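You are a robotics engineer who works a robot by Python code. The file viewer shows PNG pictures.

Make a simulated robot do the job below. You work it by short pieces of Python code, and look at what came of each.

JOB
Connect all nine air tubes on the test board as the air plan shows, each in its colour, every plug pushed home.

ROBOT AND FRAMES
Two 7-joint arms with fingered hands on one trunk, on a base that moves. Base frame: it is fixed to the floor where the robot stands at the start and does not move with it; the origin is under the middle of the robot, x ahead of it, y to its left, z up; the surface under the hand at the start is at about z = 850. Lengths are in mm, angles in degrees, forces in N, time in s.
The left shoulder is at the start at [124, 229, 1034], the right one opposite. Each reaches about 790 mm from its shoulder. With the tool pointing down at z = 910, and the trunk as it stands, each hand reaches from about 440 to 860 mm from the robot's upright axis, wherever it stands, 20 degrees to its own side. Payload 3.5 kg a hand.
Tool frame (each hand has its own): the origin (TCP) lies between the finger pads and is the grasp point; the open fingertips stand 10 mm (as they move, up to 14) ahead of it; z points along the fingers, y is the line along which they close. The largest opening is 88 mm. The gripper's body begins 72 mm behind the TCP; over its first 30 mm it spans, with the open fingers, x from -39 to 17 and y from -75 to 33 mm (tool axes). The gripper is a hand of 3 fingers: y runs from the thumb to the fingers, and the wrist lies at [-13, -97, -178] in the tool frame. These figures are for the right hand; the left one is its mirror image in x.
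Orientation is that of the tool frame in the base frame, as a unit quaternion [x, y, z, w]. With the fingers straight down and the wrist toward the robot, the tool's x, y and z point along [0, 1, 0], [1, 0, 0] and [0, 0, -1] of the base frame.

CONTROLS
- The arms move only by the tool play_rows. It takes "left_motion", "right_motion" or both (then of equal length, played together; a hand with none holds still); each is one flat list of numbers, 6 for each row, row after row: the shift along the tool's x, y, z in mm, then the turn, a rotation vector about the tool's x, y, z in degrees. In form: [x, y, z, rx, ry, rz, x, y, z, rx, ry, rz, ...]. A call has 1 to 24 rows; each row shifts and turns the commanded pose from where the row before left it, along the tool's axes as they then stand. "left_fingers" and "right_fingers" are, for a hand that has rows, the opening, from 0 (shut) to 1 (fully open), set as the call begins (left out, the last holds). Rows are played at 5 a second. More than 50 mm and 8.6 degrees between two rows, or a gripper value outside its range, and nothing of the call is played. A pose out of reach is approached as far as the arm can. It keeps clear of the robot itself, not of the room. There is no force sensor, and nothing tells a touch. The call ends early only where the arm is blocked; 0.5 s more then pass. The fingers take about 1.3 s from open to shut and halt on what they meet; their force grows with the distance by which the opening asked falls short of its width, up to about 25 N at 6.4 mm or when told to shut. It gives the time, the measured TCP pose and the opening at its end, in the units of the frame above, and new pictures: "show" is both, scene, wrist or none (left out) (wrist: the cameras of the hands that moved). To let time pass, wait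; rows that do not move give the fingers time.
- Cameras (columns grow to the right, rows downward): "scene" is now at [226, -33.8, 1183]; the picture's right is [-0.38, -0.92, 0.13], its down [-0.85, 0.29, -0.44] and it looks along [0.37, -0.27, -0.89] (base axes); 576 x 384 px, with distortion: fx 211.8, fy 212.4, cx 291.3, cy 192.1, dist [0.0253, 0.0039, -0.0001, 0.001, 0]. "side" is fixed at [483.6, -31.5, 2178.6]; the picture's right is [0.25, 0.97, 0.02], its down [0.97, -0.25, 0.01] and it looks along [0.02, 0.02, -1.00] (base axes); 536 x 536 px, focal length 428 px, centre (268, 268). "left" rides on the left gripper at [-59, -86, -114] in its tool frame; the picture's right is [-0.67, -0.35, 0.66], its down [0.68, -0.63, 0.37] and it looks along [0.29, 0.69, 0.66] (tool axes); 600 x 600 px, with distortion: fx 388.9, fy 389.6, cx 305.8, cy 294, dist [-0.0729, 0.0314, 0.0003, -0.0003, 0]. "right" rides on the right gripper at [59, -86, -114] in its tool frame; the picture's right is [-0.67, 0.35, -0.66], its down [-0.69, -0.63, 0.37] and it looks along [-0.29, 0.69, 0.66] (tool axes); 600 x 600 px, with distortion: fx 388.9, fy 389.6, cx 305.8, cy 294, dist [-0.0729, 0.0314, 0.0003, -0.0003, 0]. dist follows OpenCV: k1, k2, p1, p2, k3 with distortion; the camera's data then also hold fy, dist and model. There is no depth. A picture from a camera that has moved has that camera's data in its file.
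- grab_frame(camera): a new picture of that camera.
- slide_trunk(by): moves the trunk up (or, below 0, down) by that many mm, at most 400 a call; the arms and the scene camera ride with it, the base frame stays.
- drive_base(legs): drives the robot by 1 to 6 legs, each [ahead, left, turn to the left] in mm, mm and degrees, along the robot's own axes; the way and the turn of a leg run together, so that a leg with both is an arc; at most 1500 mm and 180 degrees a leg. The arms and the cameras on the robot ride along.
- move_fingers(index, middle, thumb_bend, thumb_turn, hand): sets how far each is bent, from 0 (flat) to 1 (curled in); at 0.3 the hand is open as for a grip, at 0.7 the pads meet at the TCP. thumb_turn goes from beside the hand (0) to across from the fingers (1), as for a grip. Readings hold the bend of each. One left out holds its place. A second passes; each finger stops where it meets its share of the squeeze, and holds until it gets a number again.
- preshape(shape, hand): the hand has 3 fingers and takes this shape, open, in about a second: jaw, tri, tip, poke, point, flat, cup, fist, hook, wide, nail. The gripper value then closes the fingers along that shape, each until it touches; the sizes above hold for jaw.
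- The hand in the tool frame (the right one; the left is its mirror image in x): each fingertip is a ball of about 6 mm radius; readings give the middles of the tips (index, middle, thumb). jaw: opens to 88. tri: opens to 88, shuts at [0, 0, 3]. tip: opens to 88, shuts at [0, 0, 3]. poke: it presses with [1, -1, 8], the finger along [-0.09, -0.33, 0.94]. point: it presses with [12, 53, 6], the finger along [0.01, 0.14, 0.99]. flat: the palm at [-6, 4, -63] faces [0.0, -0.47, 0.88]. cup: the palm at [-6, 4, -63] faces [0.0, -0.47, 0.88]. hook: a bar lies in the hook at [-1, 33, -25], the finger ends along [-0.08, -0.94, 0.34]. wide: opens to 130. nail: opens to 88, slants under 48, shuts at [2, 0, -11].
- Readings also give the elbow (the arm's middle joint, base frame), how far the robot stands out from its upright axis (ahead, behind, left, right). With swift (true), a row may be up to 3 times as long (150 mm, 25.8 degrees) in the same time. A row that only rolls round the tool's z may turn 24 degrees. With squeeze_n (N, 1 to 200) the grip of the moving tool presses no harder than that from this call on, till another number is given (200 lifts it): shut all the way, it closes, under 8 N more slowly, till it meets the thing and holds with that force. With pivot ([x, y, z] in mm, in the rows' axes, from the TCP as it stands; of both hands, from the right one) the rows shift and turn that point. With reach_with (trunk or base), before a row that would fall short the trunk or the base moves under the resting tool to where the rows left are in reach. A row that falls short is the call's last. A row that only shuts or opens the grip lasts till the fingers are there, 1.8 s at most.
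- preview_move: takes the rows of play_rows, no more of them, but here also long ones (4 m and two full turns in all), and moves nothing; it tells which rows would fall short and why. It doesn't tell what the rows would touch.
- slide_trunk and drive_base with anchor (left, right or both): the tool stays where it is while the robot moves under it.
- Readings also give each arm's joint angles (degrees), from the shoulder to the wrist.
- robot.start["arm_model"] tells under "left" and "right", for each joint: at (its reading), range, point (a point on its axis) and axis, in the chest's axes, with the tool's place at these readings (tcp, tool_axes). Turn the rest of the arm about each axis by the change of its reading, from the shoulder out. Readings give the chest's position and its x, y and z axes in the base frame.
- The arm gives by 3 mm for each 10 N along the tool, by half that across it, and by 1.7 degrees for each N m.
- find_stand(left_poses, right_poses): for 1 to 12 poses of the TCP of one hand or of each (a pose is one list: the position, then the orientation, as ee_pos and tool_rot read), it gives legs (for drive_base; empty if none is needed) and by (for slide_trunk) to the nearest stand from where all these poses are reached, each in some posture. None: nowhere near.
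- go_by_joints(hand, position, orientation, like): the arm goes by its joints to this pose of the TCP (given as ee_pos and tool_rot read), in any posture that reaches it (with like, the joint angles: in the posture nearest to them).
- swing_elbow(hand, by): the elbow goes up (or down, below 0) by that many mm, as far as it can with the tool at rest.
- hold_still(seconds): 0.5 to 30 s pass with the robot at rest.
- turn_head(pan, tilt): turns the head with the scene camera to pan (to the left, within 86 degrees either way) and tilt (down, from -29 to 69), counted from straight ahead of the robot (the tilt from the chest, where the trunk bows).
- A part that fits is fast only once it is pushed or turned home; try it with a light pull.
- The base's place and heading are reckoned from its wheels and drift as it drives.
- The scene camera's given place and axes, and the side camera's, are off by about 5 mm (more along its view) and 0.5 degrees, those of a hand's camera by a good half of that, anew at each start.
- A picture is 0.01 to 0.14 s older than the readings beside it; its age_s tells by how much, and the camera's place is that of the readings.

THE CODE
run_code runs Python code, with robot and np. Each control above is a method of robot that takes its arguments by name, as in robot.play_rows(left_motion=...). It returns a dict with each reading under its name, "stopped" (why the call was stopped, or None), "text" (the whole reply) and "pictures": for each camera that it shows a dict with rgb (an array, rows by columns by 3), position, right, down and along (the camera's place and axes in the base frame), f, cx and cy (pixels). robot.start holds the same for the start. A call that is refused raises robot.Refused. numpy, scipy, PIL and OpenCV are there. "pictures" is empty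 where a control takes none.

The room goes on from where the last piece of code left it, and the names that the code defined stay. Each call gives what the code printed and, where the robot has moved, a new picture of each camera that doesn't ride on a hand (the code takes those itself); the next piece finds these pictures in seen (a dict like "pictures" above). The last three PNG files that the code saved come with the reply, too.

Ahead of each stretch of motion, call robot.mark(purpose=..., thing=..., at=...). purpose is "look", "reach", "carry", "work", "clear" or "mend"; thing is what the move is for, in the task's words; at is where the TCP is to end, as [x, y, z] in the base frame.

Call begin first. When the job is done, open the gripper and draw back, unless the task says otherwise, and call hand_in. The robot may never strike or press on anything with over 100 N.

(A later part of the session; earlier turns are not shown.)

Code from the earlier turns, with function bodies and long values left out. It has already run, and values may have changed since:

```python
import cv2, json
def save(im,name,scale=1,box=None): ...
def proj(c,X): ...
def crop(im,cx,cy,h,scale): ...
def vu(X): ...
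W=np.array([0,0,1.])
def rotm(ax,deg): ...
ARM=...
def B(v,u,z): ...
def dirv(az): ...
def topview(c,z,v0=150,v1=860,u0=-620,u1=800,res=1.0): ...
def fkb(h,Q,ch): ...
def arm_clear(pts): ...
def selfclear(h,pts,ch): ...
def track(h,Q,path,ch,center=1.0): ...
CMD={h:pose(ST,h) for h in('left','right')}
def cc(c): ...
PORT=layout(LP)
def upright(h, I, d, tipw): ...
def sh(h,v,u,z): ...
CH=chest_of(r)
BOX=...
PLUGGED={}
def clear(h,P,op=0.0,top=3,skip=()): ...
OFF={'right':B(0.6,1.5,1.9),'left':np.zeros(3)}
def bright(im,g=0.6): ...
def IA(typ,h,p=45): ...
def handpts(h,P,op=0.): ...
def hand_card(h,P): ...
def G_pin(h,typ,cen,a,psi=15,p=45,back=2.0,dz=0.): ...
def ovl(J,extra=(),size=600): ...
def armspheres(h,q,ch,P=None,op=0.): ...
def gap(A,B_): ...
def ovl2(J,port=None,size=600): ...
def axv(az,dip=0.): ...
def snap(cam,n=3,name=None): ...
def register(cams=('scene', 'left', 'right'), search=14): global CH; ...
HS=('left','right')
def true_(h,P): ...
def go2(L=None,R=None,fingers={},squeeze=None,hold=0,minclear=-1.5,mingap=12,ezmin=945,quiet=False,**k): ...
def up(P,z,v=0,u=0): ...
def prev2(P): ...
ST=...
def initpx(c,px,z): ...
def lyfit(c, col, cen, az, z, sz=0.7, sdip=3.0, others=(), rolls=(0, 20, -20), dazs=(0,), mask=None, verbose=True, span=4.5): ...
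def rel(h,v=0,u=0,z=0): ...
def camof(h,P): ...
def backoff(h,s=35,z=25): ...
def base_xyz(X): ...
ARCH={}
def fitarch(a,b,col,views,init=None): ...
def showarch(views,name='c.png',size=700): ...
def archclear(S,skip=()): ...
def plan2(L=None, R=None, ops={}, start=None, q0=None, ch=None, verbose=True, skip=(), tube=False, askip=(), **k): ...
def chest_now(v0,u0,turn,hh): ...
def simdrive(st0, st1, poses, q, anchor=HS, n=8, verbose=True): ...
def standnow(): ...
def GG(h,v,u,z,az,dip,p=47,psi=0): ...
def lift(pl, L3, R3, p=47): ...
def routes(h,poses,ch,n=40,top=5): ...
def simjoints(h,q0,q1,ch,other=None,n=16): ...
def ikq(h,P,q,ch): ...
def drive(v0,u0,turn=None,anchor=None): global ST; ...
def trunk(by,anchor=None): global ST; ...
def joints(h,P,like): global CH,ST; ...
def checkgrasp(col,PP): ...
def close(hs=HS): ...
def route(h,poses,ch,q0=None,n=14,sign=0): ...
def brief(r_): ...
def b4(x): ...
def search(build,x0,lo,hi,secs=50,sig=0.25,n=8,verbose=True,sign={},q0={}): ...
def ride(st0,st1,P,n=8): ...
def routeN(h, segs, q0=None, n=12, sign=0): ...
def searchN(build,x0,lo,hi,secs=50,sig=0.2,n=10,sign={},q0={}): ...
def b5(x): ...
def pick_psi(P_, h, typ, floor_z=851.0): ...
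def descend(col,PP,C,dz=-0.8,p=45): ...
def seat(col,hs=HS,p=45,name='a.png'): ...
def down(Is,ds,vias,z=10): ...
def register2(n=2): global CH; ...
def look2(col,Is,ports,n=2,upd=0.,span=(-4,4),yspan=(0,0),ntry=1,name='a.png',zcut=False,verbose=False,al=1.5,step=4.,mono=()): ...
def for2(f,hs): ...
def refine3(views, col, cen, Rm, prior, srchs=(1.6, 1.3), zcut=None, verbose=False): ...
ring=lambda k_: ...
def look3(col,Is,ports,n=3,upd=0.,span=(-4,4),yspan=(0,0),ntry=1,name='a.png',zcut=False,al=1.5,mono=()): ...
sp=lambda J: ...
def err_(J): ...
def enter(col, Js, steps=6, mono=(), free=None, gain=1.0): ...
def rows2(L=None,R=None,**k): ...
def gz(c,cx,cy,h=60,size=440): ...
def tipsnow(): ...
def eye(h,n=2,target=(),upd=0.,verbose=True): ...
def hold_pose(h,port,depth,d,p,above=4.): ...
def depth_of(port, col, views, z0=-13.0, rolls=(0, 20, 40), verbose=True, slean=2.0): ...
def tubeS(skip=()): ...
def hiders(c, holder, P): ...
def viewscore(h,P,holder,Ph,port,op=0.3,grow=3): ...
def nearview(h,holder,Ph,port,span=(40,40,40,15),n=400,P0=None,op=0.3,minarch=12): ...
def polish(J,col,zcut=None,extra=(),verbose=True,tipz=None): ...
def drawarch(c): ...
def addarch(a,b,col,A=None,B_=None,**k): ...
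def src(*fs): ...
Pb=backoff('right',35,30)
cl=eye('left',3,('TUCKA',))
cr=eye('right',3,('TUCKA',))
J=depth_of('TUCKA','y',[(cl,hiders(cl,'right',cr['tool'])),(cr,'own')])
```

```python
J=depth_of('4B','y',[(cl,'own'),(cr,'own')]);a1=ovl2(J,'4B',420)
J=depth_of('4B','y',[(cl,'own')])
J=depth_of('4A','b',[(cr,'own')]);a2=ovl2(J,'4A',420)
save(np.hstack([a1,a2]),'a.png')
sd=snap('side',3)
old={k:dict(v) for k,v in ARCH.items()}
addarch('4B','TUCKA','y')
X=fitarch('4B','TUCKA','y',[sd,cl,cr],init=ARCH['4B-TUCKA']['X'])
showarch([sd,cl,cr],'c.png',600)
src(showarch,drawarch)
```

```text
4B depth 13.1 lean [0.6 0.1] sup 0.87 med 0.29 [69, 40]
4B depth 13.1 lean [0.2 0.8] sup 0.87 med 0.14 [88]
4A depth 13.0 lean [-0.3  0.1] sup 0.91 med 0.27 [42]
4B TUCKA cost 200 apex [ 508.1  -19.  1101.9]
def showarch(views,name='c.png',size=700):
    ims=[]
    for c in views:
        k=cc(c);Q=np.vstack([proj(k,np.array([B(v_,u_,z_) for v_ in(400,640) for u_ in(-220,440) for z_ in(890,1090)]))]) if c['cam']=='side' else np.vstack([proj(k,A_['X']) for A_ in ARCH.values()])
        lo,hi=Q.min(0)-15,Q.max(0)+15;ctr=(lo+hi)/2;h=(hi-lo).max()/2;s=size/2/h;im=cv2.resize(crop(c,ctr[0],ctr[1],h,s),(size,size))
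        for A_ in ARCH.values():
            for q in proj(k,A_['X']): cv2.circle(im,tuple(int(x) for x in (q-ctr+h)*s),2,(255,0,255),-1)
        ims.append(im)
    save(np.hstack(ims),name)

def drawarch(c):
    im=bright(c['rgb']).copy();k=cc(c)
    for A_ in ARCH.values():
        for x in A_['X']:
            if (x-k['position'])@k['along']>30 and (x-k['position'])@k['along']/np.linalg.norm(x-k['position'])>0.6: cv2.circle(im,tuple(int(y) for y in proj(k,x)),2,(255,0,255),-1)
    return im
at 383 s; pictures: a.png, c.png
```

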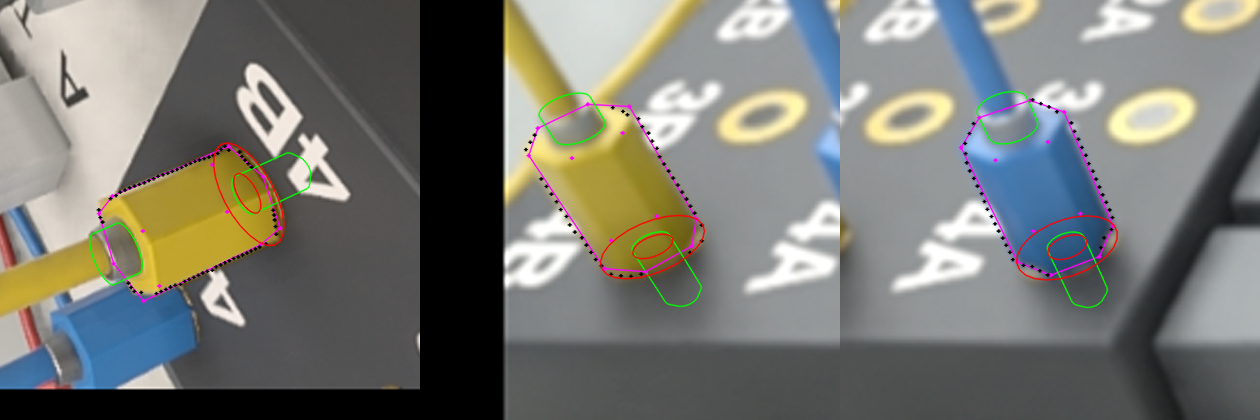

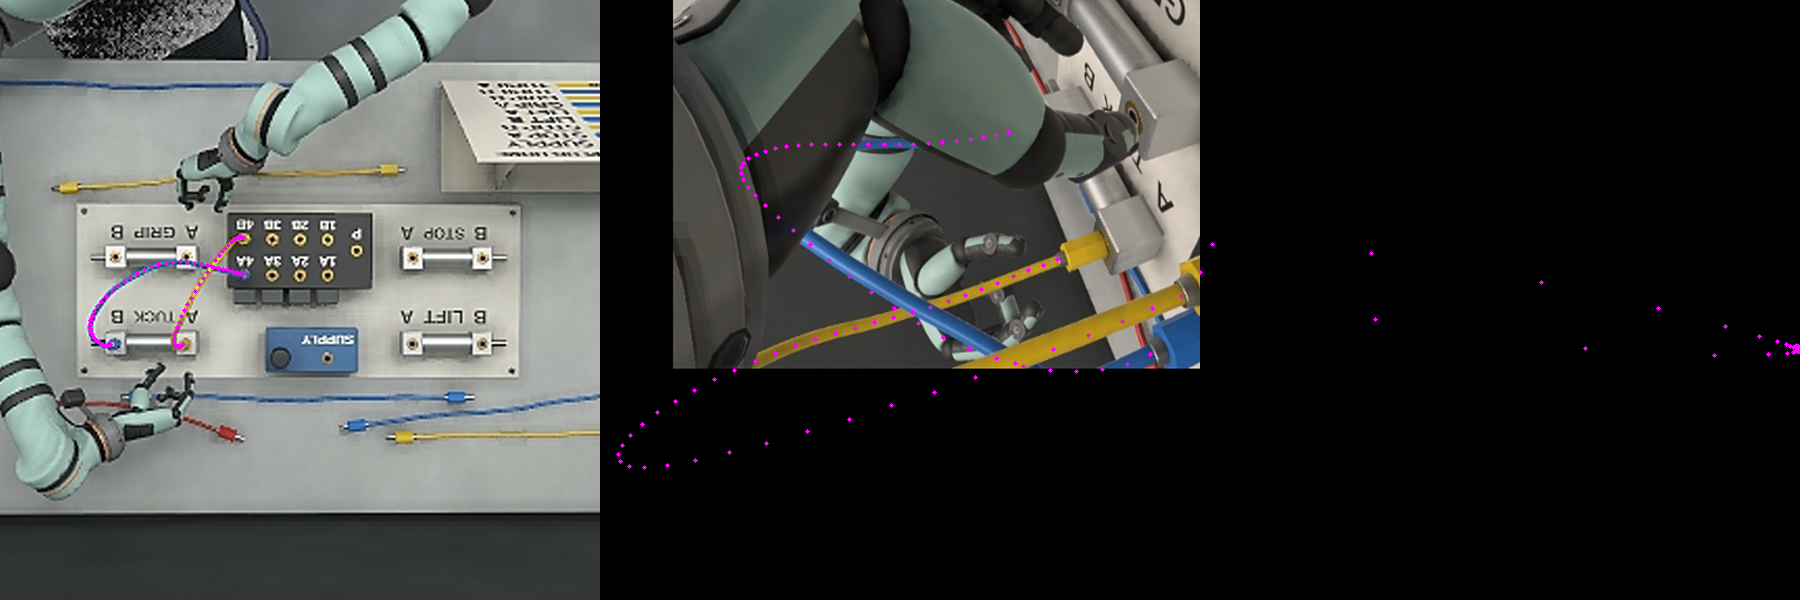

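```python
TY={'left':'A','right':'A'};PT={'left':'3A','right':'GRIPA'}
def scand(h,port,ds,p=48):
    for d in ds:
        o=[]
        for z in(12,-14):
            P=upright(h,IA(TY[h],h,p),d,PORT[port]+W*z)
            o.append((clear(h,P,0.05,1)[0],round(archclear(handpts(h,P,0.05))[0])))
        P=upright(h,IA(TY[h],h,p),d,PORT[port]-W*13)
        print(h,port,d,o,'open',clear(h,P,0.3,1)[0],round(archclear(handpts(h,P,0.3))[0]),'cam',vu(camof(h,P)['position']).round(),'card',round(hand_card(h,P)))
scand('left','3A',range(-150,1,15));scand('right','GRIPA',range(-15,136,15))
dLs=list(range(-135,-14,15));dRs=list(range(0,121,15))
print('rows dL',dLs,'cols dR',dRs)
for dL in dLs:
    PL=upright('left',IA('A','left',48),dL,PORT['3A']+W*2);row=[]
    for dR in dRs:
        PR=upright('right',IA('A','right',48),dR,PORT['GRIPA']+W*2)
        a=viewscore('left',PL,'right',PR,'GRIPA',0.05)[0];b=viewscore('right',PR,'left',PL,'3A',0.05)[0]
        row.append('%.1f/%.1f/%3d'%(a,b,gap(handpts('left',PL),handpts('right',PR))))
    print(dL,' '.join(row))
```

```text
left 3A -150 [(('index/plug4A', 19.2), 23), (('index/manifold', 9.1), 25)] open ('index/plug4A', 9.1) 19 cam [ 488.  168. 1034.] card 181
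left 3A -135 [(('index/plug4A', 20.5), 25), (('index/manifold', 9.1), 28)] open ('index/manifold', 10.1) 24 cam [ 463.  164. 1034.] card 165
left 3A -120 [(('index/plug4A', 22.4), 27), (('index/manifold', 9.1), 30)] open ('index/manifold', 10.1) 28 cam [ 439.  153. 1034.] card 128
left 3A -105 [(('index/plug4A', 24.7), 30), (('index/manifold', 9.1), 32)] open ('index/manifold', 10.2) 33 cam [ 420.  138. 1034.] card 100
left 3A -90 [(('index/plug4A', 27.1), 32), (('index/manifold', 9.1), 35)] open ('index/manifold', 10.3) 38 cam [ 404.  117. 1034.] card 89
left 3A -75 [(('thumb/plug4A', 25.8), 30), (('index/manifold', 9.1), 33)] open ('index/manifold', 10.3) 34 cam [ 395.   93. 1034.] card 100
left 3A -60 [(('thumb/plug4A', 23.7), 28), (('index/manifold', 9.1), 31)] open ('index/manifold', 10.1) 29 cam [ 392.   68. 1034.] card 130
left 3A -45 [(('thumb/plug4A', 21.8), 26), (('index/manifold', 9.1), 28)] open ('index/manifold', 10.1) 24 cam [ 396.   43. 1034.] card 170
left 3A -30 [(('thumb/plug4A', 20.4), 18), (('index/manifold', 9.1), 15)] open ('thumb/plug4B', 9.5) 13 cam [ 406.   19. 1034.] card 215
left 3A -15 [(('thumb/plug4A', 19.4), 3), (('thumb/plug4B', 8.2), 1)] open ('thumb/plug4B', 2.3) -1 cam [ 4.220e+02 -1.000e+00  1.034e+03] card 241
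left 3A 0 [(('thumb/plug4A', 17.2), -10), (('thumb/plug4B', 3.5), -12)] open ('thumb/plug4A', 2.1) -14 cam [ 443.  -16. 1034.] card 254
right GRIPA -15 [(('index/grip', 35.1), 3), (('index/grip', 9.1), -4)] open ('index/grip', 10.1) -4 cam [ 441.   41. 1033.] card 201
right GRIPA 0 [(('index/grip', 35.1), 12), (('index/grip', 9.1), 5)] open ('index/grip', 10.1) 5 cam [ 417.   32. 1033.] card 230
right GRIPA 15 [(('index/grip', 35.1), 30), (('index/grip', 9.1), 25)] open ('index/grip', 10.1) 25 cam [ 396.   16. 1033.] card 270
right GRIPA 30 [(('index/grip', 35.1), 49), (('index/grip', 9.1), 45)] open ('index/grip', 10.1) 46 cam [ 380.   -4. 1033.] card 294
right GRIPA 45 [(('index/grip', 35.1), 65), (('index/grip', 9.1), 66)] open ('index/grip', 10.1) 64 cam [ 370.  -27. 1033.] card 320
right GRIPA 60 [(('index/grip', 35.1), 63), (('index/grip', 9.1), 75)] open ('index/grip', 10.4) 68 cam [ 366.  -52. 1033.] card 349
right GRIPA 75 [(('index/grip', 35.1), 62), (('index/grip', 9.1), 77)] open ('index/grip', 10.9) 72 cam [ 369.  -78. 1033.] card 380
right GRIPA 90 [(('index/grip', 35.1), 60), (('index/grip', 9.1), 78)] open ('index/grip', 11.1) 77 cam [ 378. -101. 1033.] card 407
right GRIPA 105 [(('index/grip', 35.1), 59), (('index/grip', 9.1), 73)] open ('index/grip', 10.8) 71 cam [ 394. -122. 1033.] card 418
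right GRIPA 120 [(('index/grip', 35.1), 56), (('index/grip', 9.1), 64)] open ('index/grip', 10.3) 64 cam [ 414. -138. 1033.] card 418
right GRIPA 135 [(('index/grip', 35.1), 28), (('index/grip', 9.1), 38)] open ('index/grip', 10.1) 38 cam [ 437. -148. 1033.] card 416
rows dL [-135, -120, -105, -90, -75, -60, -45, -30, -15] cols dR [0, 15, 30, 45, 60, 75, 90, 105, 120]
-135 1.0/0.0/ 85 1.0/0.0/104 1.0/0.0/106 1.0/0.0/107 1.0/0.4/109 1.0/1.0/110 1.0/1.0/108 1.0/0.9/106 1.0/0.9/104
-120 1.0/0.0/ 68 1.0/0.0/ 92 1.0/0.0/107 1.0/0.0/109 1.0/0.4/110 1.0/1.0/111 1.0/1.0/109 1.0/0.9/108 1.0/0.9/106
-105 0.6/0.0/ 48 0.6/0.0/ 70 0.6/0.0/ 99 0.6/0.0/111 0.7/0.4/112 0.7/0.9/113 0.7/1.0/111 0.7/0.9/109 0.6/0.9/108
-90 0.0/0.0/ 28 0.0/0.0/ 47 0.0/0.0/ 74 0.0/0.0/104 0.0/0.4/112 0.0/0.9/113 0.0/1.0/112 0.0/0.9/110 0.0/0.9/108
-75 0.0/0.0/  7 0.0/0.0/ 21 0.0/0.0/ 44 0.0/0.0/ 74 0.0/0.4/104 0.0/0.9/112 0.0/1.0/110 0.0/0.9/108 0.0/0.9/107
-60 0.0/0.0/-12 0.0/0.0/ -7 0.0/0.0/ 14 0.0/0.0/ 44 0.0/0.4/ 74 0.0/0.9/102 0.0/1.0/109 0.0/0.9/107 0.0/0.9/105
-45 0.0/0.0/-35 0.0/0.0/-36 0.0/0.0/-12 0.0/0.0/ 17 0.0/0.4/ 47 0.0/0.9/ 73 0.0/1.0/ 96 0.0/0.9/106 0.0/0.9/104
-30 0.0/0.0/-80 0.0/0.0/-38 0.0/0.0/-17 0.0/0.0/  2 0.0/0.4/ 25 0.0/0.9/ 48 0.0/1.0/ 69 0.0/0.9/ 89 0.0/0.9/101
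-15 0.0/0.0/-72 0.0/0.0/-67 0.0/0.0/-30 0.0/0.0/-20 0.0/0.4/  1 0.0/0.9/ 29 0.0/0.9/ 51 0.0/0.9/ 67 0.0/0.9/ 81
at 383 s; pictures: none, as the robot has not moved
```

```python
pl={'left':(B(205,119,859),90,11),'right':(B(207,-356,859),-90,11)}
GL,GR=[G_pin(h,'A',pl[h][0],axv(pl[h][1]),11,45) for h in HS]
def b6(x):
    vA,uA,tA,hh,lv,lu,ca,dL,dR=x;L3=B(lv,lu,950);w=lift(pl,L3,L3+dirv(ca)*434);A_=(vA,uA,tA,hh)
    w['left']+=[GG('left',390,95,985,180+dL+10,88),upright('left',IA('A','left',48),dL,PORT['3A']+W*45),upright('left',IA('A','left',48),dL,PORT['3A']-W*14)]
    w['right']+=[GG('right',380,-130,985,dR-180,88),upright('right',IA('A','right',48),dR,PORT['GRIPA']+W*45),upright('right',IA('A','right',48),dR,PORT['GRIPA']-W*14)]
    return {h:[(A_,[up(G_,35),G_]+w[h])] for h,G_ in(('left',GL),('right',GR))},40
best=searchN(b6,[-150,-100,0,150,300,140,-90,-118,82],[-260,-220,-30,0,230,60,-105,-130,72],[-50,50,30,330,360,200,-75,-113,105],secs=55)
```

```text
220 tries; score 11 [-161, -120, -3, 152, 360, 90, -77, -113, 89] pen 40 (mg,ez,card,self,err,q2,q6)
   left [9, 79, 7, 73, 30, 64, 30] [108, 40, -128, 132, 94, -110, 138] -> [65, 38, -41, 30, 143, -76, -2]
   right [15, 81, 267, 81, 30, 42, 19] [96, 44, -112, 128, 95, -126, 134] -> [74, 24, -73, 65, 60, -26, 92]
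at 383 s; pictures: none, as the robot has not moved
```

```python
def b7(x):
    vA,uA,tA,hh,lv,lu,ca,dL,dR,dv,du,dt=x;L3=B(lv,lu,950);w=lift(pl,L3,L3+dirv(ca)*434);A_=(vA,uA,tA,hh);B_=(min(vA+dv,-50),uA+du,tA+dt,hh)
    m=L3+dirv(ca)*217;a=vu(m-dirv(ca)*115);b=vu(m+dirv(ca)*115)
    w['left']+=[GG('left',a[0]+15,a[1],985,180+ca-10,88)];w['right']+=[GG('right',b[0]+15,b[1],985,ca,88)]
    w2={'left':[upright('left',IA('A','left',48),dL,PORT['3A']+W*45),upright('left',IA('A','left',48),dL,PORT['3A']-W*14)],'right':[upright('right',IA('A','right',48),dR,PORT['GRIPA']+W*45),upright('right',IA('A','right',48),dR,PORT['GRIPA']-W*14)]}
    return {h:[(A_,[up(G_,35),G_]+w[h]),(B_,w2[h])] for h,G_ in(('left',GL),('right',GR))},40
best=searchN(b7,[-190,-120,-3,152,300,110,-85,-115,85,100,0,0],[-300,-200,-20,0,200,60,-105,-130,72,0,-80,-30],[-50,-40,20,330,360,200,-75,-113,105,220,150,30],secs=100)
```

```text
364 tries; score 21 [-152, -93, -3, 250, 326, 90, -75, -114, 84, 71, 17, -5] pen 40 (mg,ez,card,self,err,q2,q6)
   left [16, 124, 18, 79, 30, 53, 25] [76, 33, -116, 110, 85, -119, 133] -> [70, 42, -124, 48, 25, 53, 101]
   right [31, 91, 262, 86, 30, 29, 22] [64, 43, -103, 111, 71, -122, 118] -> [50, 16, -66, 63, 42, -22, 89]
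at 383 s; pictures: none, as the robot has not moved
```

```python
best2=best
best=searchN(b6,[-130,-88,-5,250,326,90,-78,-114,84],[-260,-220,-30,0,230,60,-105,-130,72],[-50,50,30,350,360,200,-75,-113,105],secs=90,sig=0.12)
print(standnow(),ST['trunk travel left (down, up)'])
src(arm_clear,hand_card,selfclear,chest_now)
print(ARM['left']['rng'].tolist(),ARM['right']['rng'].tolist())
```

```text
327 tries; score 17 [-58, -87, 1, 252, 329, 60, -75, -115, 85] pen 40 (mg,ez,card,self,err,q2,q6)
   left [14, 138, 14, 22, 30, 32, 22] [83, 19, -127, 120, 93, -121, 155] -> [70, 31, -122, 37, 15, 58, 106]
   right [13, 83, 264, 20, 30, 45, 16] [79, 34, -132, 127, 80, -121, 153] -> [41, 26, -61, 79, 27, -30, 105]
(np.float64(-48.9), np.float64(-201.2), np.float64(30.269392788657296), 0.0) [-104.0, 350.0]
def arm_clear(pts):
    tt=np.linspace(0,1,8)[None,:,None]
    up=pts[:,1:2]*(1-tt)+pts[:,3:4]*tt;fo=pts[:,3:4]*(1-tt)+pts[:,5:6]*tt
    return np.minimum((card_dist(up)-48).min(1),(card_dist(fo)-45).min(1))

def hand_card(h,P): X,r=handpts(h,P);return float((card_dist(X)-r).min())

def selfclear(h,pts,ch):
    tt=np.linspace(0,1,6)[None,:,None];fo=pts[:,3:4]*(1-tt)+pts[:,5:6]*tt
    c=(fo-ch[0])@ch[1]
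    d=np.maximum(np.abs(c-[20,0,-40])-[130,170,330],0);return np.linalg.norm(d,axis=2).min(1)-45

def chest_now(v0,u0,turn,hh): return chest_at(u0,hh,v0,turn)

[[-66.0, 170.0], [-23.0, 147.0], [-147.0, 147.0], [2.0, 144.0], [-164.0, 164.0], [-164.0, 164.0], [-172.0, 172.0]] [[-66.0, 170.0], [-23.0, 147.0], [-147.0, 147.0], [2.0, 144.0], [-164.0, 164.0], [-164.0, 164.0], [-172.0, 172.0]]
at 383 s; pictures: none, as the robot has not moved
```

```python
x=best2[2];w,_=b7(x);SA=tuple(w['left'][0][0]);SB=tuple(w['left'][1][0]);print(np.round(SA),np.round(SB))
for sg in(1,-1):
    for h in HS: print(h,sg,routeN(h,w[h],None,30,sg))
st0=standnow();P0={h:true_(h,CMD[h]) for h in HS};q0={h:ST[h+'_joint angles'] for h in HS}
st1=st0[:3]+(250,)
P1,q1,c1=simdrive(st0,st1,P0,q0,anchor=())
P2,q2,c2=simdrive(st1,SA,P1,q1,anchor=())
print({h:(vu(P2[h][0]).round(),np.round(q2[h])) for h in HS})
for h,qq in(('left',[76,33,-116,110,85,-119,133]),('left',[76,33,-116,110,-95,119,-47]),('right',[64,43,-103,111,71,-122,118])):
    G_=up(GL if h=='left' else GR,35);qt=ikq(h,G_,qq,c2);print(h,qt.round());simjoints(h,q2[h],qt,c2)
```

```text
[-152.  -93.   -3.  250.] [-81. -75.  -8. 250.]
left 1 None
right 1 {'s': -781.6457115932383, 'det': [4, 29, 262, 3, -782, -27, 32], 'Q0': [3, 8, -27, 109, 106, 113, 142], 'Q': [63, -19, 56, 20, 160, 50, 160]}
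left -1 {'s': 15.897302431776495, 'det': [16, 124, 18, 79, 30, 54, 22], 'Q0': [74, 34, -114, 110, 84, -122, 133], 'Q': [70, 42, -125, 48, 25, 53, 101]}
right -1 {'s': 26.316826007847638, 'det': [31, 92, 262, 87, 30, 29, 26], 'Q0': [70, 41, -110, 111, 72, -118, 120], 'Q': [50, 16, -66, 63, 41, -22, 89]}
   drive (mg,card,arch,clear,err) {'left': [28, 148, 55, 75, 0], 'right': [20, 462, 29, 74, 0]} leg 135
   drive (mg,card,arch,clear,err) {'left': [28, 346, 300, 433, 0], 'right': [27, 567, 313, 467, 0]} leg 54
{'left': (array([ 223., -180., 1343.]), array([108.,  52., -69., 116., -97.,  47., 120.])), 'right': (array([ 386., -342., 1406.]), array([  86.,   42.,   -2.,   41.,  136., -131.,   36.]))}
left [  76.   33. -116.  110.   85. -119.  133.]
   joints: arch,clear,card,self,gap,ez,wall [126, 33, 188, 116, 999, 1236, 520] tcp [[223, -180, 1343], [190, -229, 1296], [245, -240, 1248], [319, -177, 1118], [304, -38, 964], [206, 115, 896]]
left [  96.   17. -139.  109. -146.   90.  -97.]
   joints: arch,clear,card,self,gap,ez,wall [176, 33, 197, 116, 999, 1307, 573] tcp [[223, -180, 1343], [260, -167, 1221], [263, -138, 1104], [241, -80, 997], [214, 11, 922], [206, 115, 896]]
right [  64.   43. -103.  111.   71. -122.  118.]
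   joints: arch,clear,card,self,gap,ez,wall [188, 33, 497, 126, 999, 1203, 404] tcp [[386, -342, 1406], [401, -330, 1304], [396, -328, 1197], [367, -333, 1089], [306, -341, 985], [208, -352, 896]]
at 383 s; pictures: none, as the robot has not moved
```

```python
def simtrunk(st0,hh,P0,q0,n=10):
    q=dict(q0);w={h:[999,999,999,0] for h in HS};P={}
    for t in np.linspace(0,1,n+1)[1:]:
        ch=chest_now(*st0[:3],st0[3]+(hh-st0[3])*t)
        for h in HS:
            P[h]=up(P0[h],(hh-st0[3])*t);T=track(h,q[h],[P[h]],ch);q[h]=T['Q'][0];S=armspheres(h,q[h],ch,P[h],0.3)
            w[h]=[min(w[h][0],T['mg'][0]),min(w[h][1],T['card'][0],hand_card(h,P[h])),min(w[h][2],archclear(S)[0]),max(w[h][3],T['err'][0])]
    print('   trunk (mg,card,arch,err)',{h:np.round(x).astype(int).tolist() for h,x in w.items()});return P,q,ch
P1,q1,c1=simtrunk(st0,250,P0,q0)
P2,q2,c2=simdrive(st1,SA,P1,q1,anchor=())
print({h:(vu(P2[h][0]).round(),np.round(q2[h])) for h in HS})
for h,qq in(('left',[76,33,-116,110,85,-119,133]),('right',[64,43,-103,111,71,-122,118])):
    G_=up(GL if h=='left' else GR,35);qt=ikq(h,G_,qq,c2);print(h,qt.round());simjoints(h,q2[h],qt,c2)
```

```text
trunk (mg,card,arch,err) {'left': [30, 130, 45, 0], 'right': [15, 464, 35, 80]}
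   drive (mg,card,arch,clear,err) {'left': [51, 247, 122, 258, 0], 'right': [29, 497, 131, 259, 80]} leg 54
{'left': (array([ 314., -184., 1191.]), array([ 90.,  41., -75.,  93., -78.,  45.,  91.])), 'right': (array([ 489., -347., 1197.]), array([  75.,   20.,   60.,   31.,   62., -133.,   18.]))}
left [  76.   33. -116.  110.   85. -119.  133.]
   joints: arch,clear,card,self,gap,ez,wall [123, 33, 188, 116, 999, 1236, 508] tcp [[314, -184, 1191], [294, -230, 1176], [323, -220, 1125], [340, -145, 1020], [293, -17, 922], [206, 115, 896]]
right [  64.   43. -103.  111.   71. -122.  118.]
   joints: arch,clear,card,self,gap,ez,wall [160, 33, 468, 126, 999, 1203, 371] tcp [[434, -367, 1159], [447, -427, 1205], [455, -405, 1234], [441, -338, 1180], [368, -302, 1041], [208, -352, 896]]
at 383 s; pictures: none, as the robot has not moved
```

```python
PR=P0['right'];PL=P0['left']
def yaw(P,a,v=0,u=0,z=0): return (P[0]+B(v,u,z),rotm(W,a)@P[1])
for wr in ([yaw(PR,-10,10,-60,70),yaw(PR,-35,-10,-200,110),yaw(PR,-60,-140,-270,110)],[yaw(PR,-15,10,-70,60),yaw(PR,-45,-10,-190,90),yaw(PR,-75,-120,-250,90)]):
    P,info,q=plan2([up(PL,15,-25,0),up(PL,30,-45,0),up(PL,40,-60,0)],wr,ops={'right':0.3});prev2(P)
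    P1,q1,c1=simtrunk(st0,250,{h:P[h][-1] for h in HS},q)
    P2,q2,c2=simdrive(st1,SA,P1,q1,anchor=())
    print({h:(vu(P2[h][0]).round(),np.round(q2[h])) for h in HS})
    for h,qq in(('left',[76,33,-116,110,85,-119,133]),('right',[64,43,-103,111,71,-122,118])):
        G_=up(GL if h=='left' else GR,35);qt=ikq(h,G_,qq,c2);simjoints(h,q2[h],qt,c2)
```

```text
left {'err': 0.0, 'mg': 16, 'ez': 1076, 'card': 116, 'self': 70, 'clear': ('thumb/manifold', 42.6, 1), 'q': [112, 61, -63, 128, -95, 51, 127], 'arch': (50, '4B-TUCKA', 1), 'archend': 99}
   right {'err': 0.0, 'mg': 18, 'ez': 938, 'card': 494, 'self': 222, 'clear': ('index/plugTUCKA', 42.2, 1), 'q': [1, 73, 70, 121, 137, -103, 92], 'arch': (37, '4B-TUCKA', 1), 'archend': 169}
   {'gap': (216, 0), 'rows': 11}
every row is in reach
   trunk (mg,card,arch,err) {'left': [18, 168, 100, 0], 'right': [24, 643, 171, 0]}
   drive (mg,card,arch,clear,err) {'left': [36, 268, 191, 310, 0], 'right': [33, 708, 309, 427, 0]} leg 54
{'left': (array([ 264., -152., 1231.]), array([ 92.,  51., -72., 108., -81.,  46., 102.])), 'right': (array([ 225., -498., 1307.]), array([  2.,  79.,  35., 111., 122., -84.,  79.]))}
   joints: arch,clear,card,self,gap,ez,wall [128, 33, 188, 116, 999, 1236, 525] tcp [[264, -152, 1231], [245, -206, 1214], [288, -209, 1162], [324, -143, 1046], [288, -17, 932], [206, 115, 896]]
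   joints: arch,clear,card,self,gap,ez,wall [292, 32, 514, 126, 999, 1172, 565] tcp [[225, -498, 1307], [255, -458, 1168], [252, -394, 1052], [228, -343, 966], [205, -329, 912], [208, -352, 896]]
   left {'err': 0.0, 'mg': 16, 'ez': 1076, 'card': 116, 'self': 70, 'clear': ('thumb/manifold', 42.7, 1), 'q': [112, 61, -63, 128, -95, 51, 127], 'arch': (50, '4B-TUCKA', 1), 'archend': 99}
   right {'err': 0.0, 'mg': 14, 'ez': 944, 'card': 494, 'self': 225, 'clear': ('index/plugTUCKA', 41.6, 1), 'q': [-2, 74, 67, 130, 118, -96, 107], 'arch': (35, '4A-TUCKB', 3), 'archend': 150}
   {'gap': (216, 0), 'rows': 11}
every row is in reach
   trunk (mg,card,arch,err) {'left': [18, 168, 100, 0], 'right': [15, 644, 151, 0]}
   drive (mg,card,arch,clear,err) {'left': [36, 268, 191, 310, 0], 'right': [25, 687, 283, 399, 0]} leg 54
{'left': (array([ 264., -152., 1231.]), array([ 92.,  51., -72., 108., -81.,  46., 102.])), 'right': (array([ 252., -492., 1287.]), array([ -3.,  85.,  30., 119., 101., -73.,  98.]))}
   joints: arch,clear,card,self,gap,ez,wall [128, 33, 188, 116, 999, 1236, 525] tcp [[264, -152, 1231], [245, -206, 1214], [288, -209, 1162], [324, -143, 1046], [288, -17, 932], [206, 115, 896]]
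   joints: arch,clear,card,self,gap,ez,wall [301, 30, 515, 126, 999, 1173, 571] tcp [[252, -492, 1287], [267, -468, 1152], [257, -407, 1038], [229, -351, 955], [204, -332, 906], [208, -352, 896]]
at 383 s; pictures: scene, side
```

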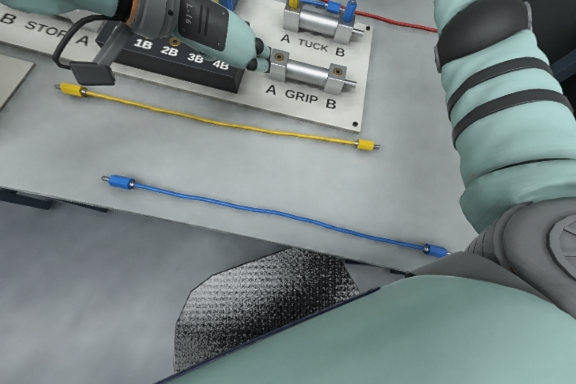

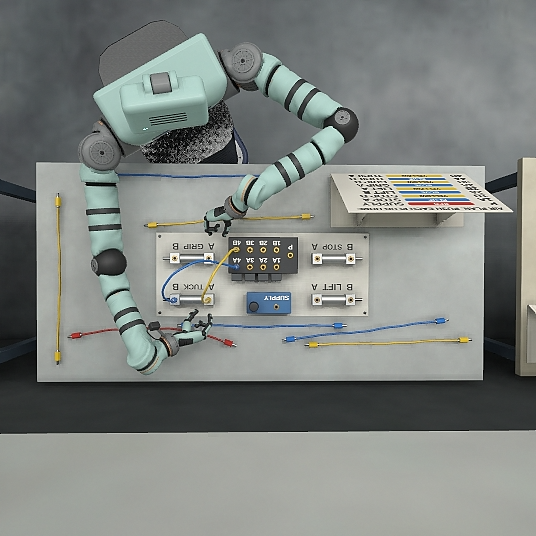

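```python
wr=[yaw(PR,-8,10,-55,75),yaw(PR,-25,-25,-190,140)]
P,info,q=plan2(None,wr,ops={'right':0.3});ok=prev2(P)
P1,q1,c1=simtrunk(st0,250,{'left':PL,'right':wr[-1]},q)
print(vu(fkb('right',q['right'][None],CH)[2][0][3]))
if ok and info['right']['ez']>948 and info['right']['arch'][0]>25:
    robot.mark(purpose="clear",thing="right hand away from the plugged tubes",at=base_xyz(wr[-1][0]))
    go2(None,wr,ezmin=945,dp=45)
```

```text
right {'err': 0.0, 'mg': 9, 'ez': 979, 'card': 494, 'self': 220, 'clear': ('index/plugTUCKA', 41.8, 1), 'q': [66, 79, 6, 73, 155, -119, 61], 'arch': (37, '4B-TUCKA', 1), 'archend': 98}
   {'gap': (216, 0), 'rows': 8}
every row is in reach
   trunk (mg,card,arch,err) {'left': [30, 130, 45, 0], 'right': [10, 619, 110, 0]}
[ 435.9 -493.9 1005.1]
right vu [ 600.9 -254.5 1085.3] meas-cmd(vu) [0.  0.9 2.2] rot [ 0.1  0.2 -0.2] w 26.5 q [  64   85   -2   75  159 -110   53] elbow [ 419.2 -520.4 1027.9] t 385.0 stopped: None
at 385 s; pictures: scene, side
```

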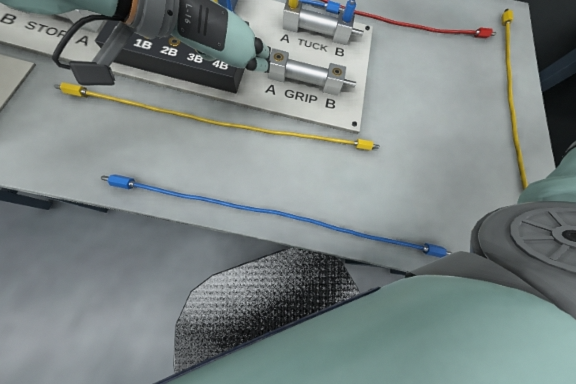

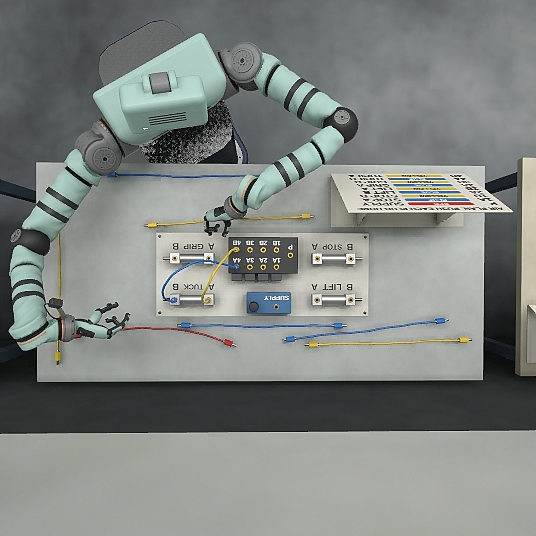

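```python
robot.mark(purpose="reach",thing="blue tube for 3A to GRIP A",at=base_xyz(up(GL,35)[0]))
trunk(250)
print({h:(vu(CMD[h][0]).round(),np.round(ST[h+'_joint angles'])) for h in HS},standnow())
st1=standnow()
P2,q2,c2=simdrive(st1,SA[:3]+(st1[3],),{h:true_(h,CMD[h]) for h in HS},{h:ST[h+'_joint angles'] for h in HS},anchor=())
if min(CMD[h][0][2] for h in HS)>1150:
    drive(SA[0],SA[1],SA[2])
    print({h:(vu(CMD[h][0]).round(),np.round(ST[h+'_joint angles'])) for h in HS},standnow())
```

```text
[-354.0, 100.0] [-117.6, -187.7, 1280.9] None | time_s: 388.6
{'left': (array([ 394.,  -22., 1187.]), array([ 84.,  41., -65.,  96., -90.,  53.,  96.])), 'right': (array([ 601., -254., 1329.]), array([  70.,   67.,  -20.,   50.,  149., -114.,   43.]))} (np.float64(-48.9), np.float64(-201.2), np.float64(30.269392788657296), 250.0)
   drive (mg,card,arch,clear,err) {'left': [51, 227, 120, 256, 0], 'right': [18, 675, 287, 410, 0]} leg 54
leg [-75. 132. -33.] now (array([-154.3,  -93.6]), np.float64(-2.8306072113427057)) None | time_s: 391.1
{'left': (array([ 312., -186., 1190.]), array([ 84.,  41., -65.,  97., -90.,  53.,  96.])), 'right': (array([ 360., -496., 1333.]), array([  70.,   67.,  -20.,   51.,  149., -114.,   43.]))} (np.float64(-154.3), np.float64(-93.6), np.float64(-2.8306072113427057), 251.0)
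at 391 s; pictures: scene, side
```

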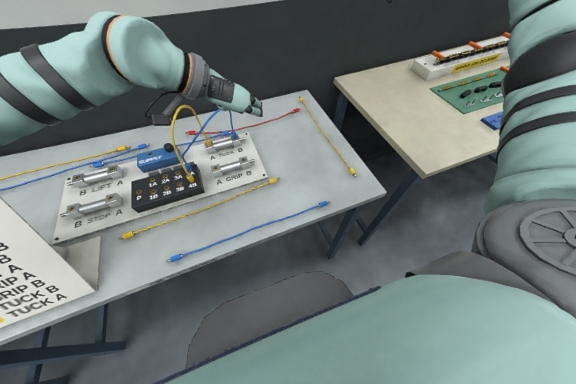

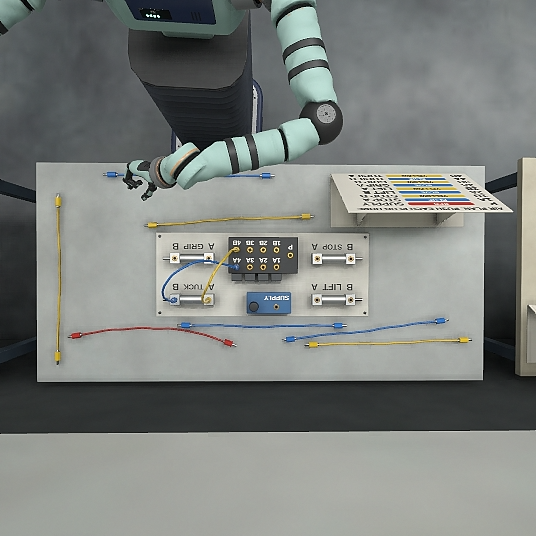

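```python
register(cams=('scene',))
sd=snap('side',3);sc=snap('scene',3)
for k_ in list(ARCH):
    A_=ARCH[k_];x0=A_['X'].copy();X=fitarch(A_['a'],A_['b'],A_['col'],[sd,sc],init=x0);print('  moved',np.linalg.norm(X-x0,axis=1).max().round())
showarch([sd,sc],'c.png',600)
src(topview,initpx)
save(topview(cc(sd),858,*([] )) if False else bright(sc['rgb']),'b.png')
```

```text
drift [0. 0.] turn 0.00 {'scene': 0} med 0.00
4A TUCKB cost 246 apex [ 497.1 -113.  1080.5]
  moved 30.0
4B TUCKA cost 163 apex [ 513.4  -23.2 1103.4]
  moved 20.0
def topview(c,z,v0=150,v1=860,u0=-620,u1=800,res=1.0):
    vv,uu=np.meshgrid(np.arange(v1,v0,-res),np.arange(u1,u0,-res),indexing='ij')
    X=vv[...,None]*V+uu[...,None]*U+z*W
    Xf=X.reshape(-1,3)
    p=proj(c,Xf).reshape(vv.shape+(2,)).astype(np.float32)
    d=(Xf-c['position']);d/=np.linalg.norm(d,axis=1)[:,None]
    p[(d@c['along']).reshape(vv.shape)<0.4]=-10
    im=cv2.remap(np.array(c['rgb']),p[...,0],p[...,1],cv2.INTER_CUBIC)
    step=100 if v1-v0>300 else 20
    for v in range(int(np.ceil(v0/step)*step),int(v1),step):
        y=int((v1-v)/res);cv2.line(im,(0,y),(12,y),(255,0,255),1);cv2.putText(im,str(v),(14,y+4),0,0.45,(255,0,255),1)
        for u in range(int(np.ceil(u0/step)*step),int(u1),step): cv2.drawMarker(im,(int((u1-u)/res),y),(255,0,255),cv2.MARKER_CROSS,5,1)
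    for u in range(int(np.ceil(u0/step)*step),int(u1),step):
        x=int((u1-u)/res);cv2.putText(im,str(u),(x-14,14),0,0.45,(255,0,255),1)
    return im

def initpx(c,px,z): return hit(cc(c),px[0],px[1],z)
at 391 s; pictures: c.png, b.png
```

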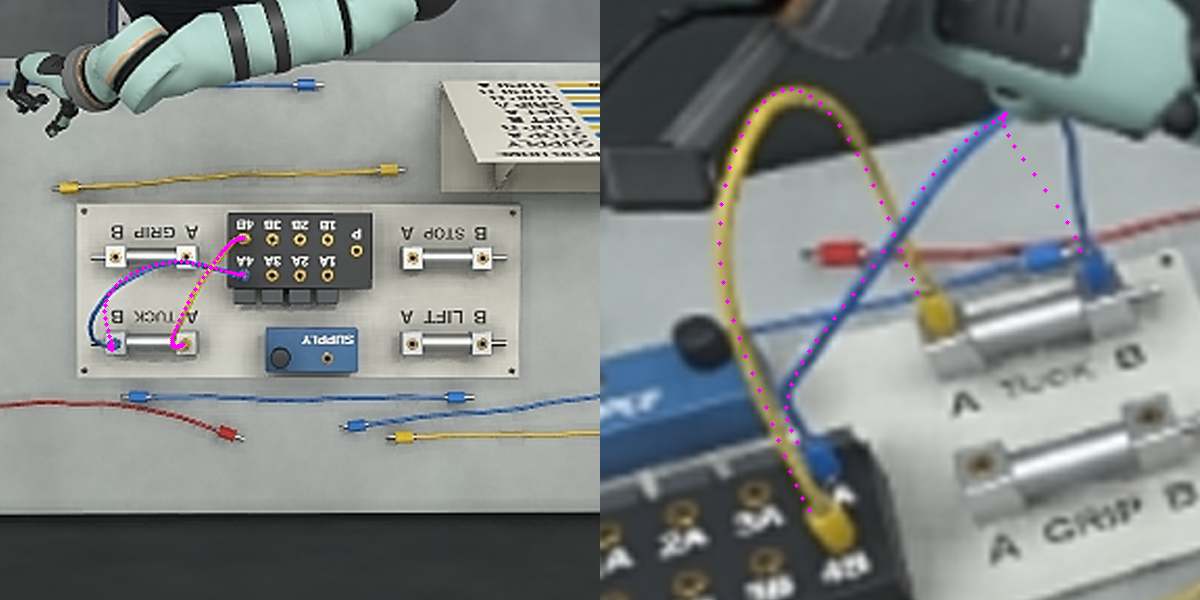

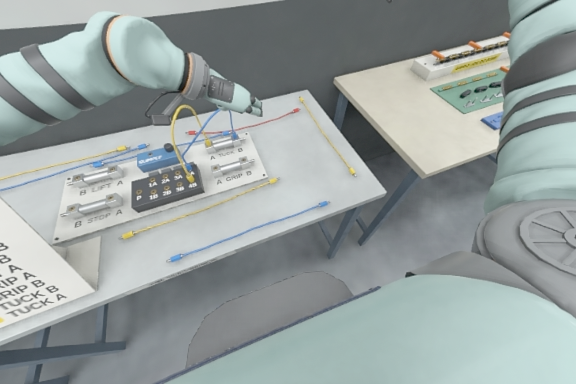

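```python
ARCH['4A-TUCKB']=old['4A-TUCKB']
def marks(c,X,h=90,size=700,extra=()):
    k=cc(c);ctr=proj(k,X);s=size/2/h;im=cv2.resize(crop(c,ctr[0],ctr[1],h,s),(size,size))
    for x in list(PORT.values())+list(extra):
        q=proj(k,x);cv2.drawMarker(im,tuple(int(y) for y in (q-ctr+h)*s),(255,0,255),cv2.MARKER_CROSS,7,1)
    return im
ex=[pl[h][0] for h in HS]
save(np.hstack([marks(sc,B(350,-70,870),115,800,ex),marks(sd,B(350,-70,870),115,800,ex)]),'a.png')
QT={}
for h,qq in(('left',[76,33,-116,110,85,-119,133]),('right',[64,43,-103,111,71,-122,118])):
    G_=up(GL if h=='left' else GR,38);QT[h]=ikq(h,G_,qq,CH);print(QT[h].round());simjoints(h,ST[h+'_joint angles'],QT[h],CH)
```

```text
[  78.   35. -116.  113.   85. -120.  135.]
   joints: arch,clear,card,self,gap,ez,wall [134, 35, 185, 118, 999, 1238, 524] tcp [[309, -186, 1193], [269, -241, 1185], [295, -244, 1144], [324, -175, 1035], [288, -36, 925], [206, 115, 899]]
[  66.   43. -102.  112.   73. -125.  119.]
   joints: arch,clear,card,self,gap,ez,wall [235, 36, 526, 129, 999, 1199, 444] tcp [[358, -495, 1338], [362, -448, 1209], [340, -422, 1099], [306, -404, 1013], [263, -382, 948], [208, -352, 899]]
at 391 s; pictures: a.png
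```

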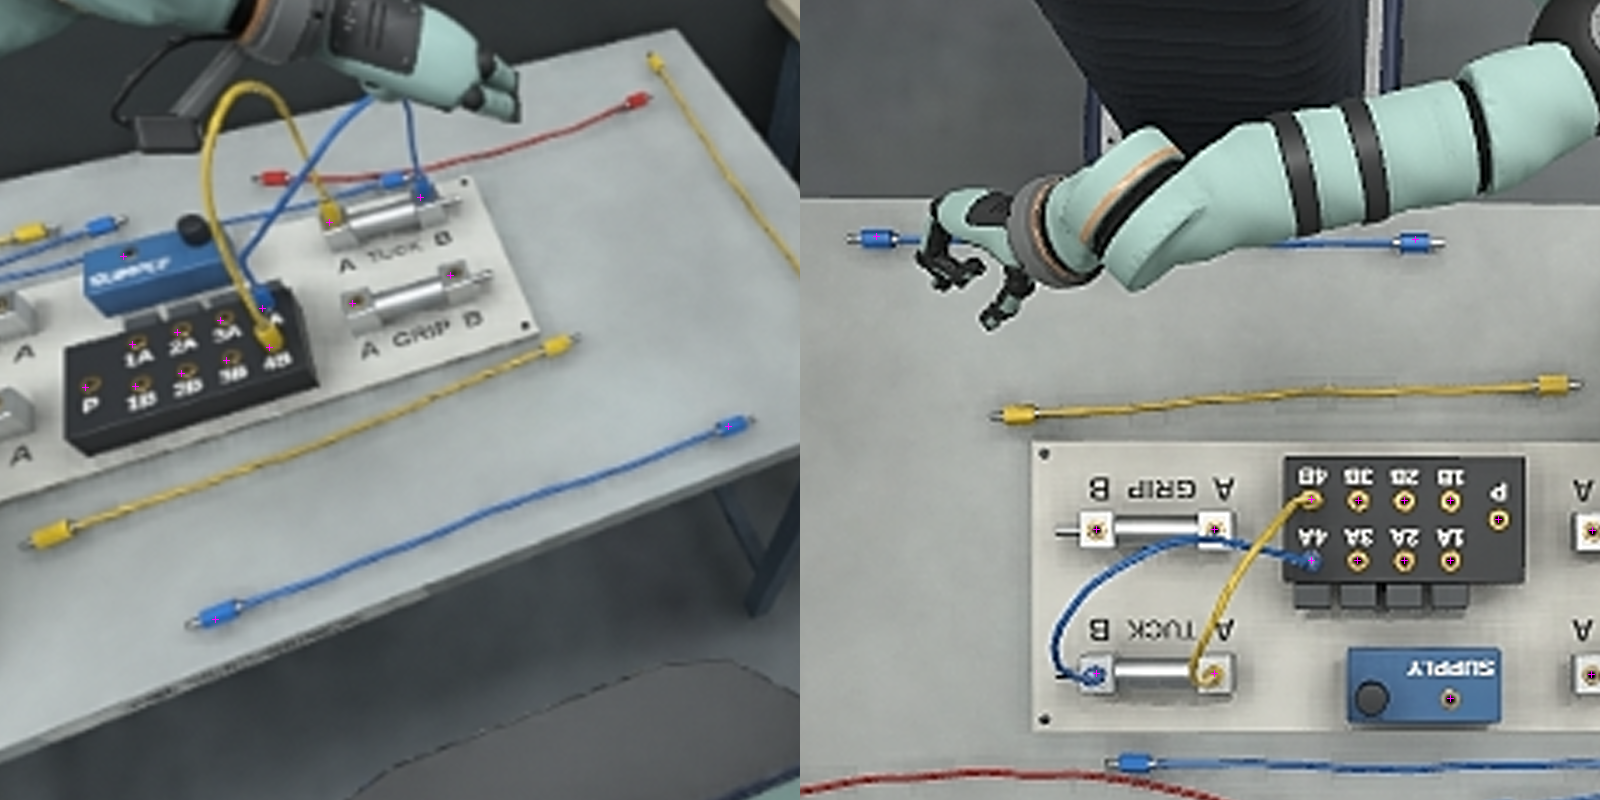

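```python
OFF['left']=B(-0.3,-1.3,1.3);OFF['right']=B(0.9,0,2.6)
robot.mark(purpose="reach",thing="left plug of the blue tube",at=base_xyz(up(GL,38)[0]))
try:
    joints('left',up(GL,38),QT['left'])
    robot.mark(purpose="reach",thing="right plug of the blue tube",at=base_xyz(up(GR,38)[0]))
    joints('right',up(GR,38),QT['right'])
except robot.Refused as e: print('refused',e)
```

```text
left vu [206.3 115.5 898.9] meas-cmd(vu) [ 0.4 -1.1  1.2] rot [0.1 0.  0.1] w 26.6 q [  79   34 -118  113   85 -119  135] elbow [ 188.8  204.7 1242.6] t 394.5 stopped: None
right vu [ 207.9 -353.9  896.9] meas-cmd(vu) [ 1.2 -1.7  0.5] rot [ 0.3 -0.1  0.1] w 26.5 q [  64   43 -100  113   73 -127  120] elbow [ 113.5 -484.6 1190.5] t 397.5 stopped: None
at 397 s; pictures: scene, side
```

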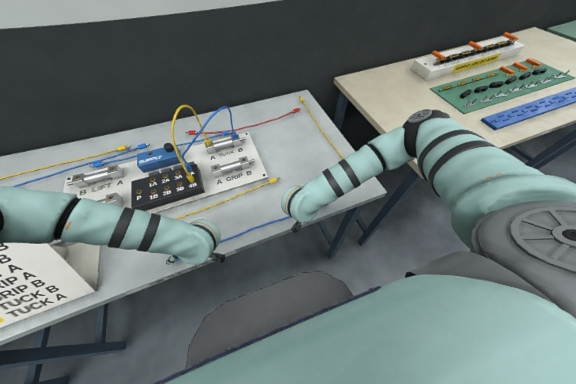

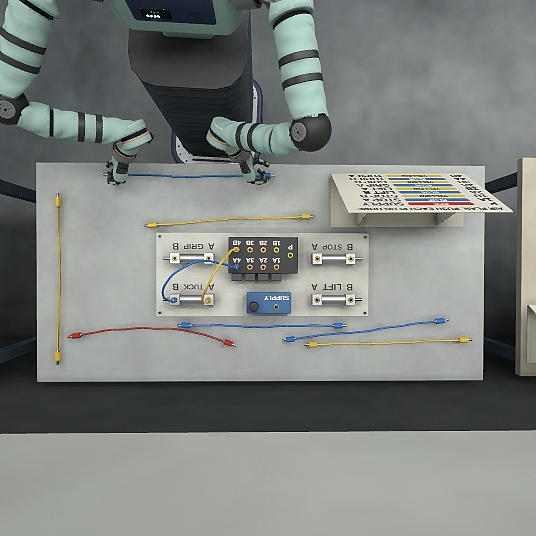

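```python
print(register2())
C={h:eye(h,3) for h in HS}
save(np.hstack([bright(C[h]['rgb']) for h in HS]),'b.png')
PP={}
for h in HS:
    PP[h]=lyfit(C[h],'b',pl[h][0],pl[h][1],858.6,mask='own',span=9)
save(np.hstack([ovl(PP[h]) for h in HS]),'a.png')
```

```text
too few ports 0
False
left fix by  true-cmd [-0.8  0.8  0.8]
right fix by  true-cmd [ 0.7 -1.4  1. ]
plug [207.5 115.2 858.5] az 90.7 dip -0.6 corner -2 support [0.89, 0.89, 0.89] med 0.20
plug [ 206.  -358.4  858.6] az -91.7 dip -0.9 corner 4 support [0.9, 0.9, 0.9] med 0.16
at 397 s; pictures: b.png, a.png
```

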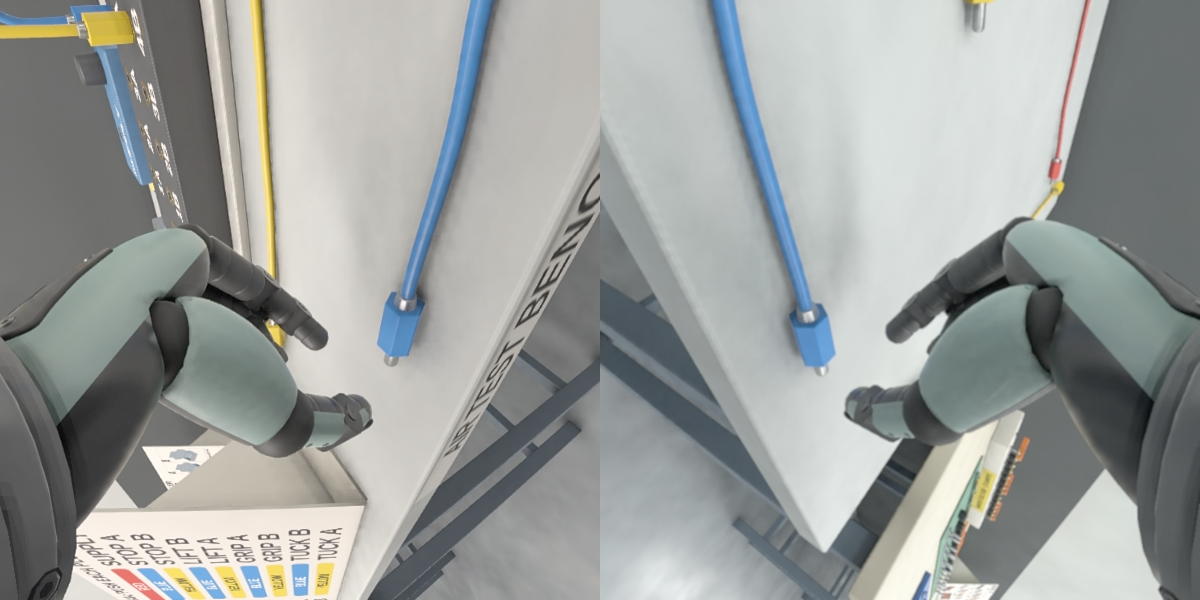

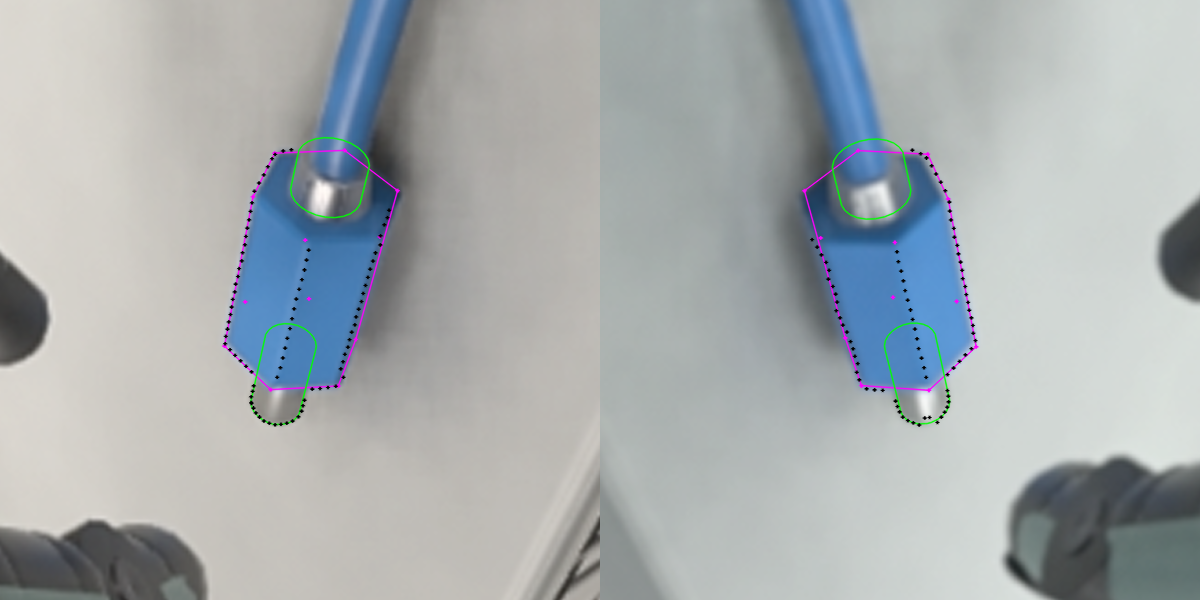

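```python
robot.mark(purpose="reach",thing="both plugs of the blue tube",at=base_xyz(PP['left']['cw']))
G=descend('b',PP,C)
E=checkgrasp('b',PP)
```

```text
left psi 9 [('index/table', -2.5), ('thumb/table', 4.4)]
right psi 9 [('index/table', -2.0), ('thumb/table', 4.9)]
left vu [209.3 110.4 860.3] meas-cmd(vu) [ 0.3 -0.4  1.5] rot [-0.3  0.  -0.2] w 26.6 q [  74   30 -118  106   81 -118  136] elbow [ 181.8  190.1 1210.9] t 398.8 stopped: None
right vu [ 205.9 -351.6  861.1] meas-cmd(vu) [-0.1  1.8  2.3] rot [-0.3 -0.   0.2] w 26.5 q [  61   39 -102  106   67 -124  121] elbow [ 104.7 -471.9 1168.6] t 398.8 stopped: None
left plug-pinch (along,left,up) [-0.6  3.1  0.2] sup 0.88 tip z [855.6 861.5] true-cmd [ 0.7 -1.1  1.4]
right plug-pinch (along,left,up) [ 0.9 -1.3 -0.9] sup 0.87 tip z [858.7 864.2] true-cmd [0.3 1.2 3.9]
at 399 s; pictures: scene, side, a.png
```

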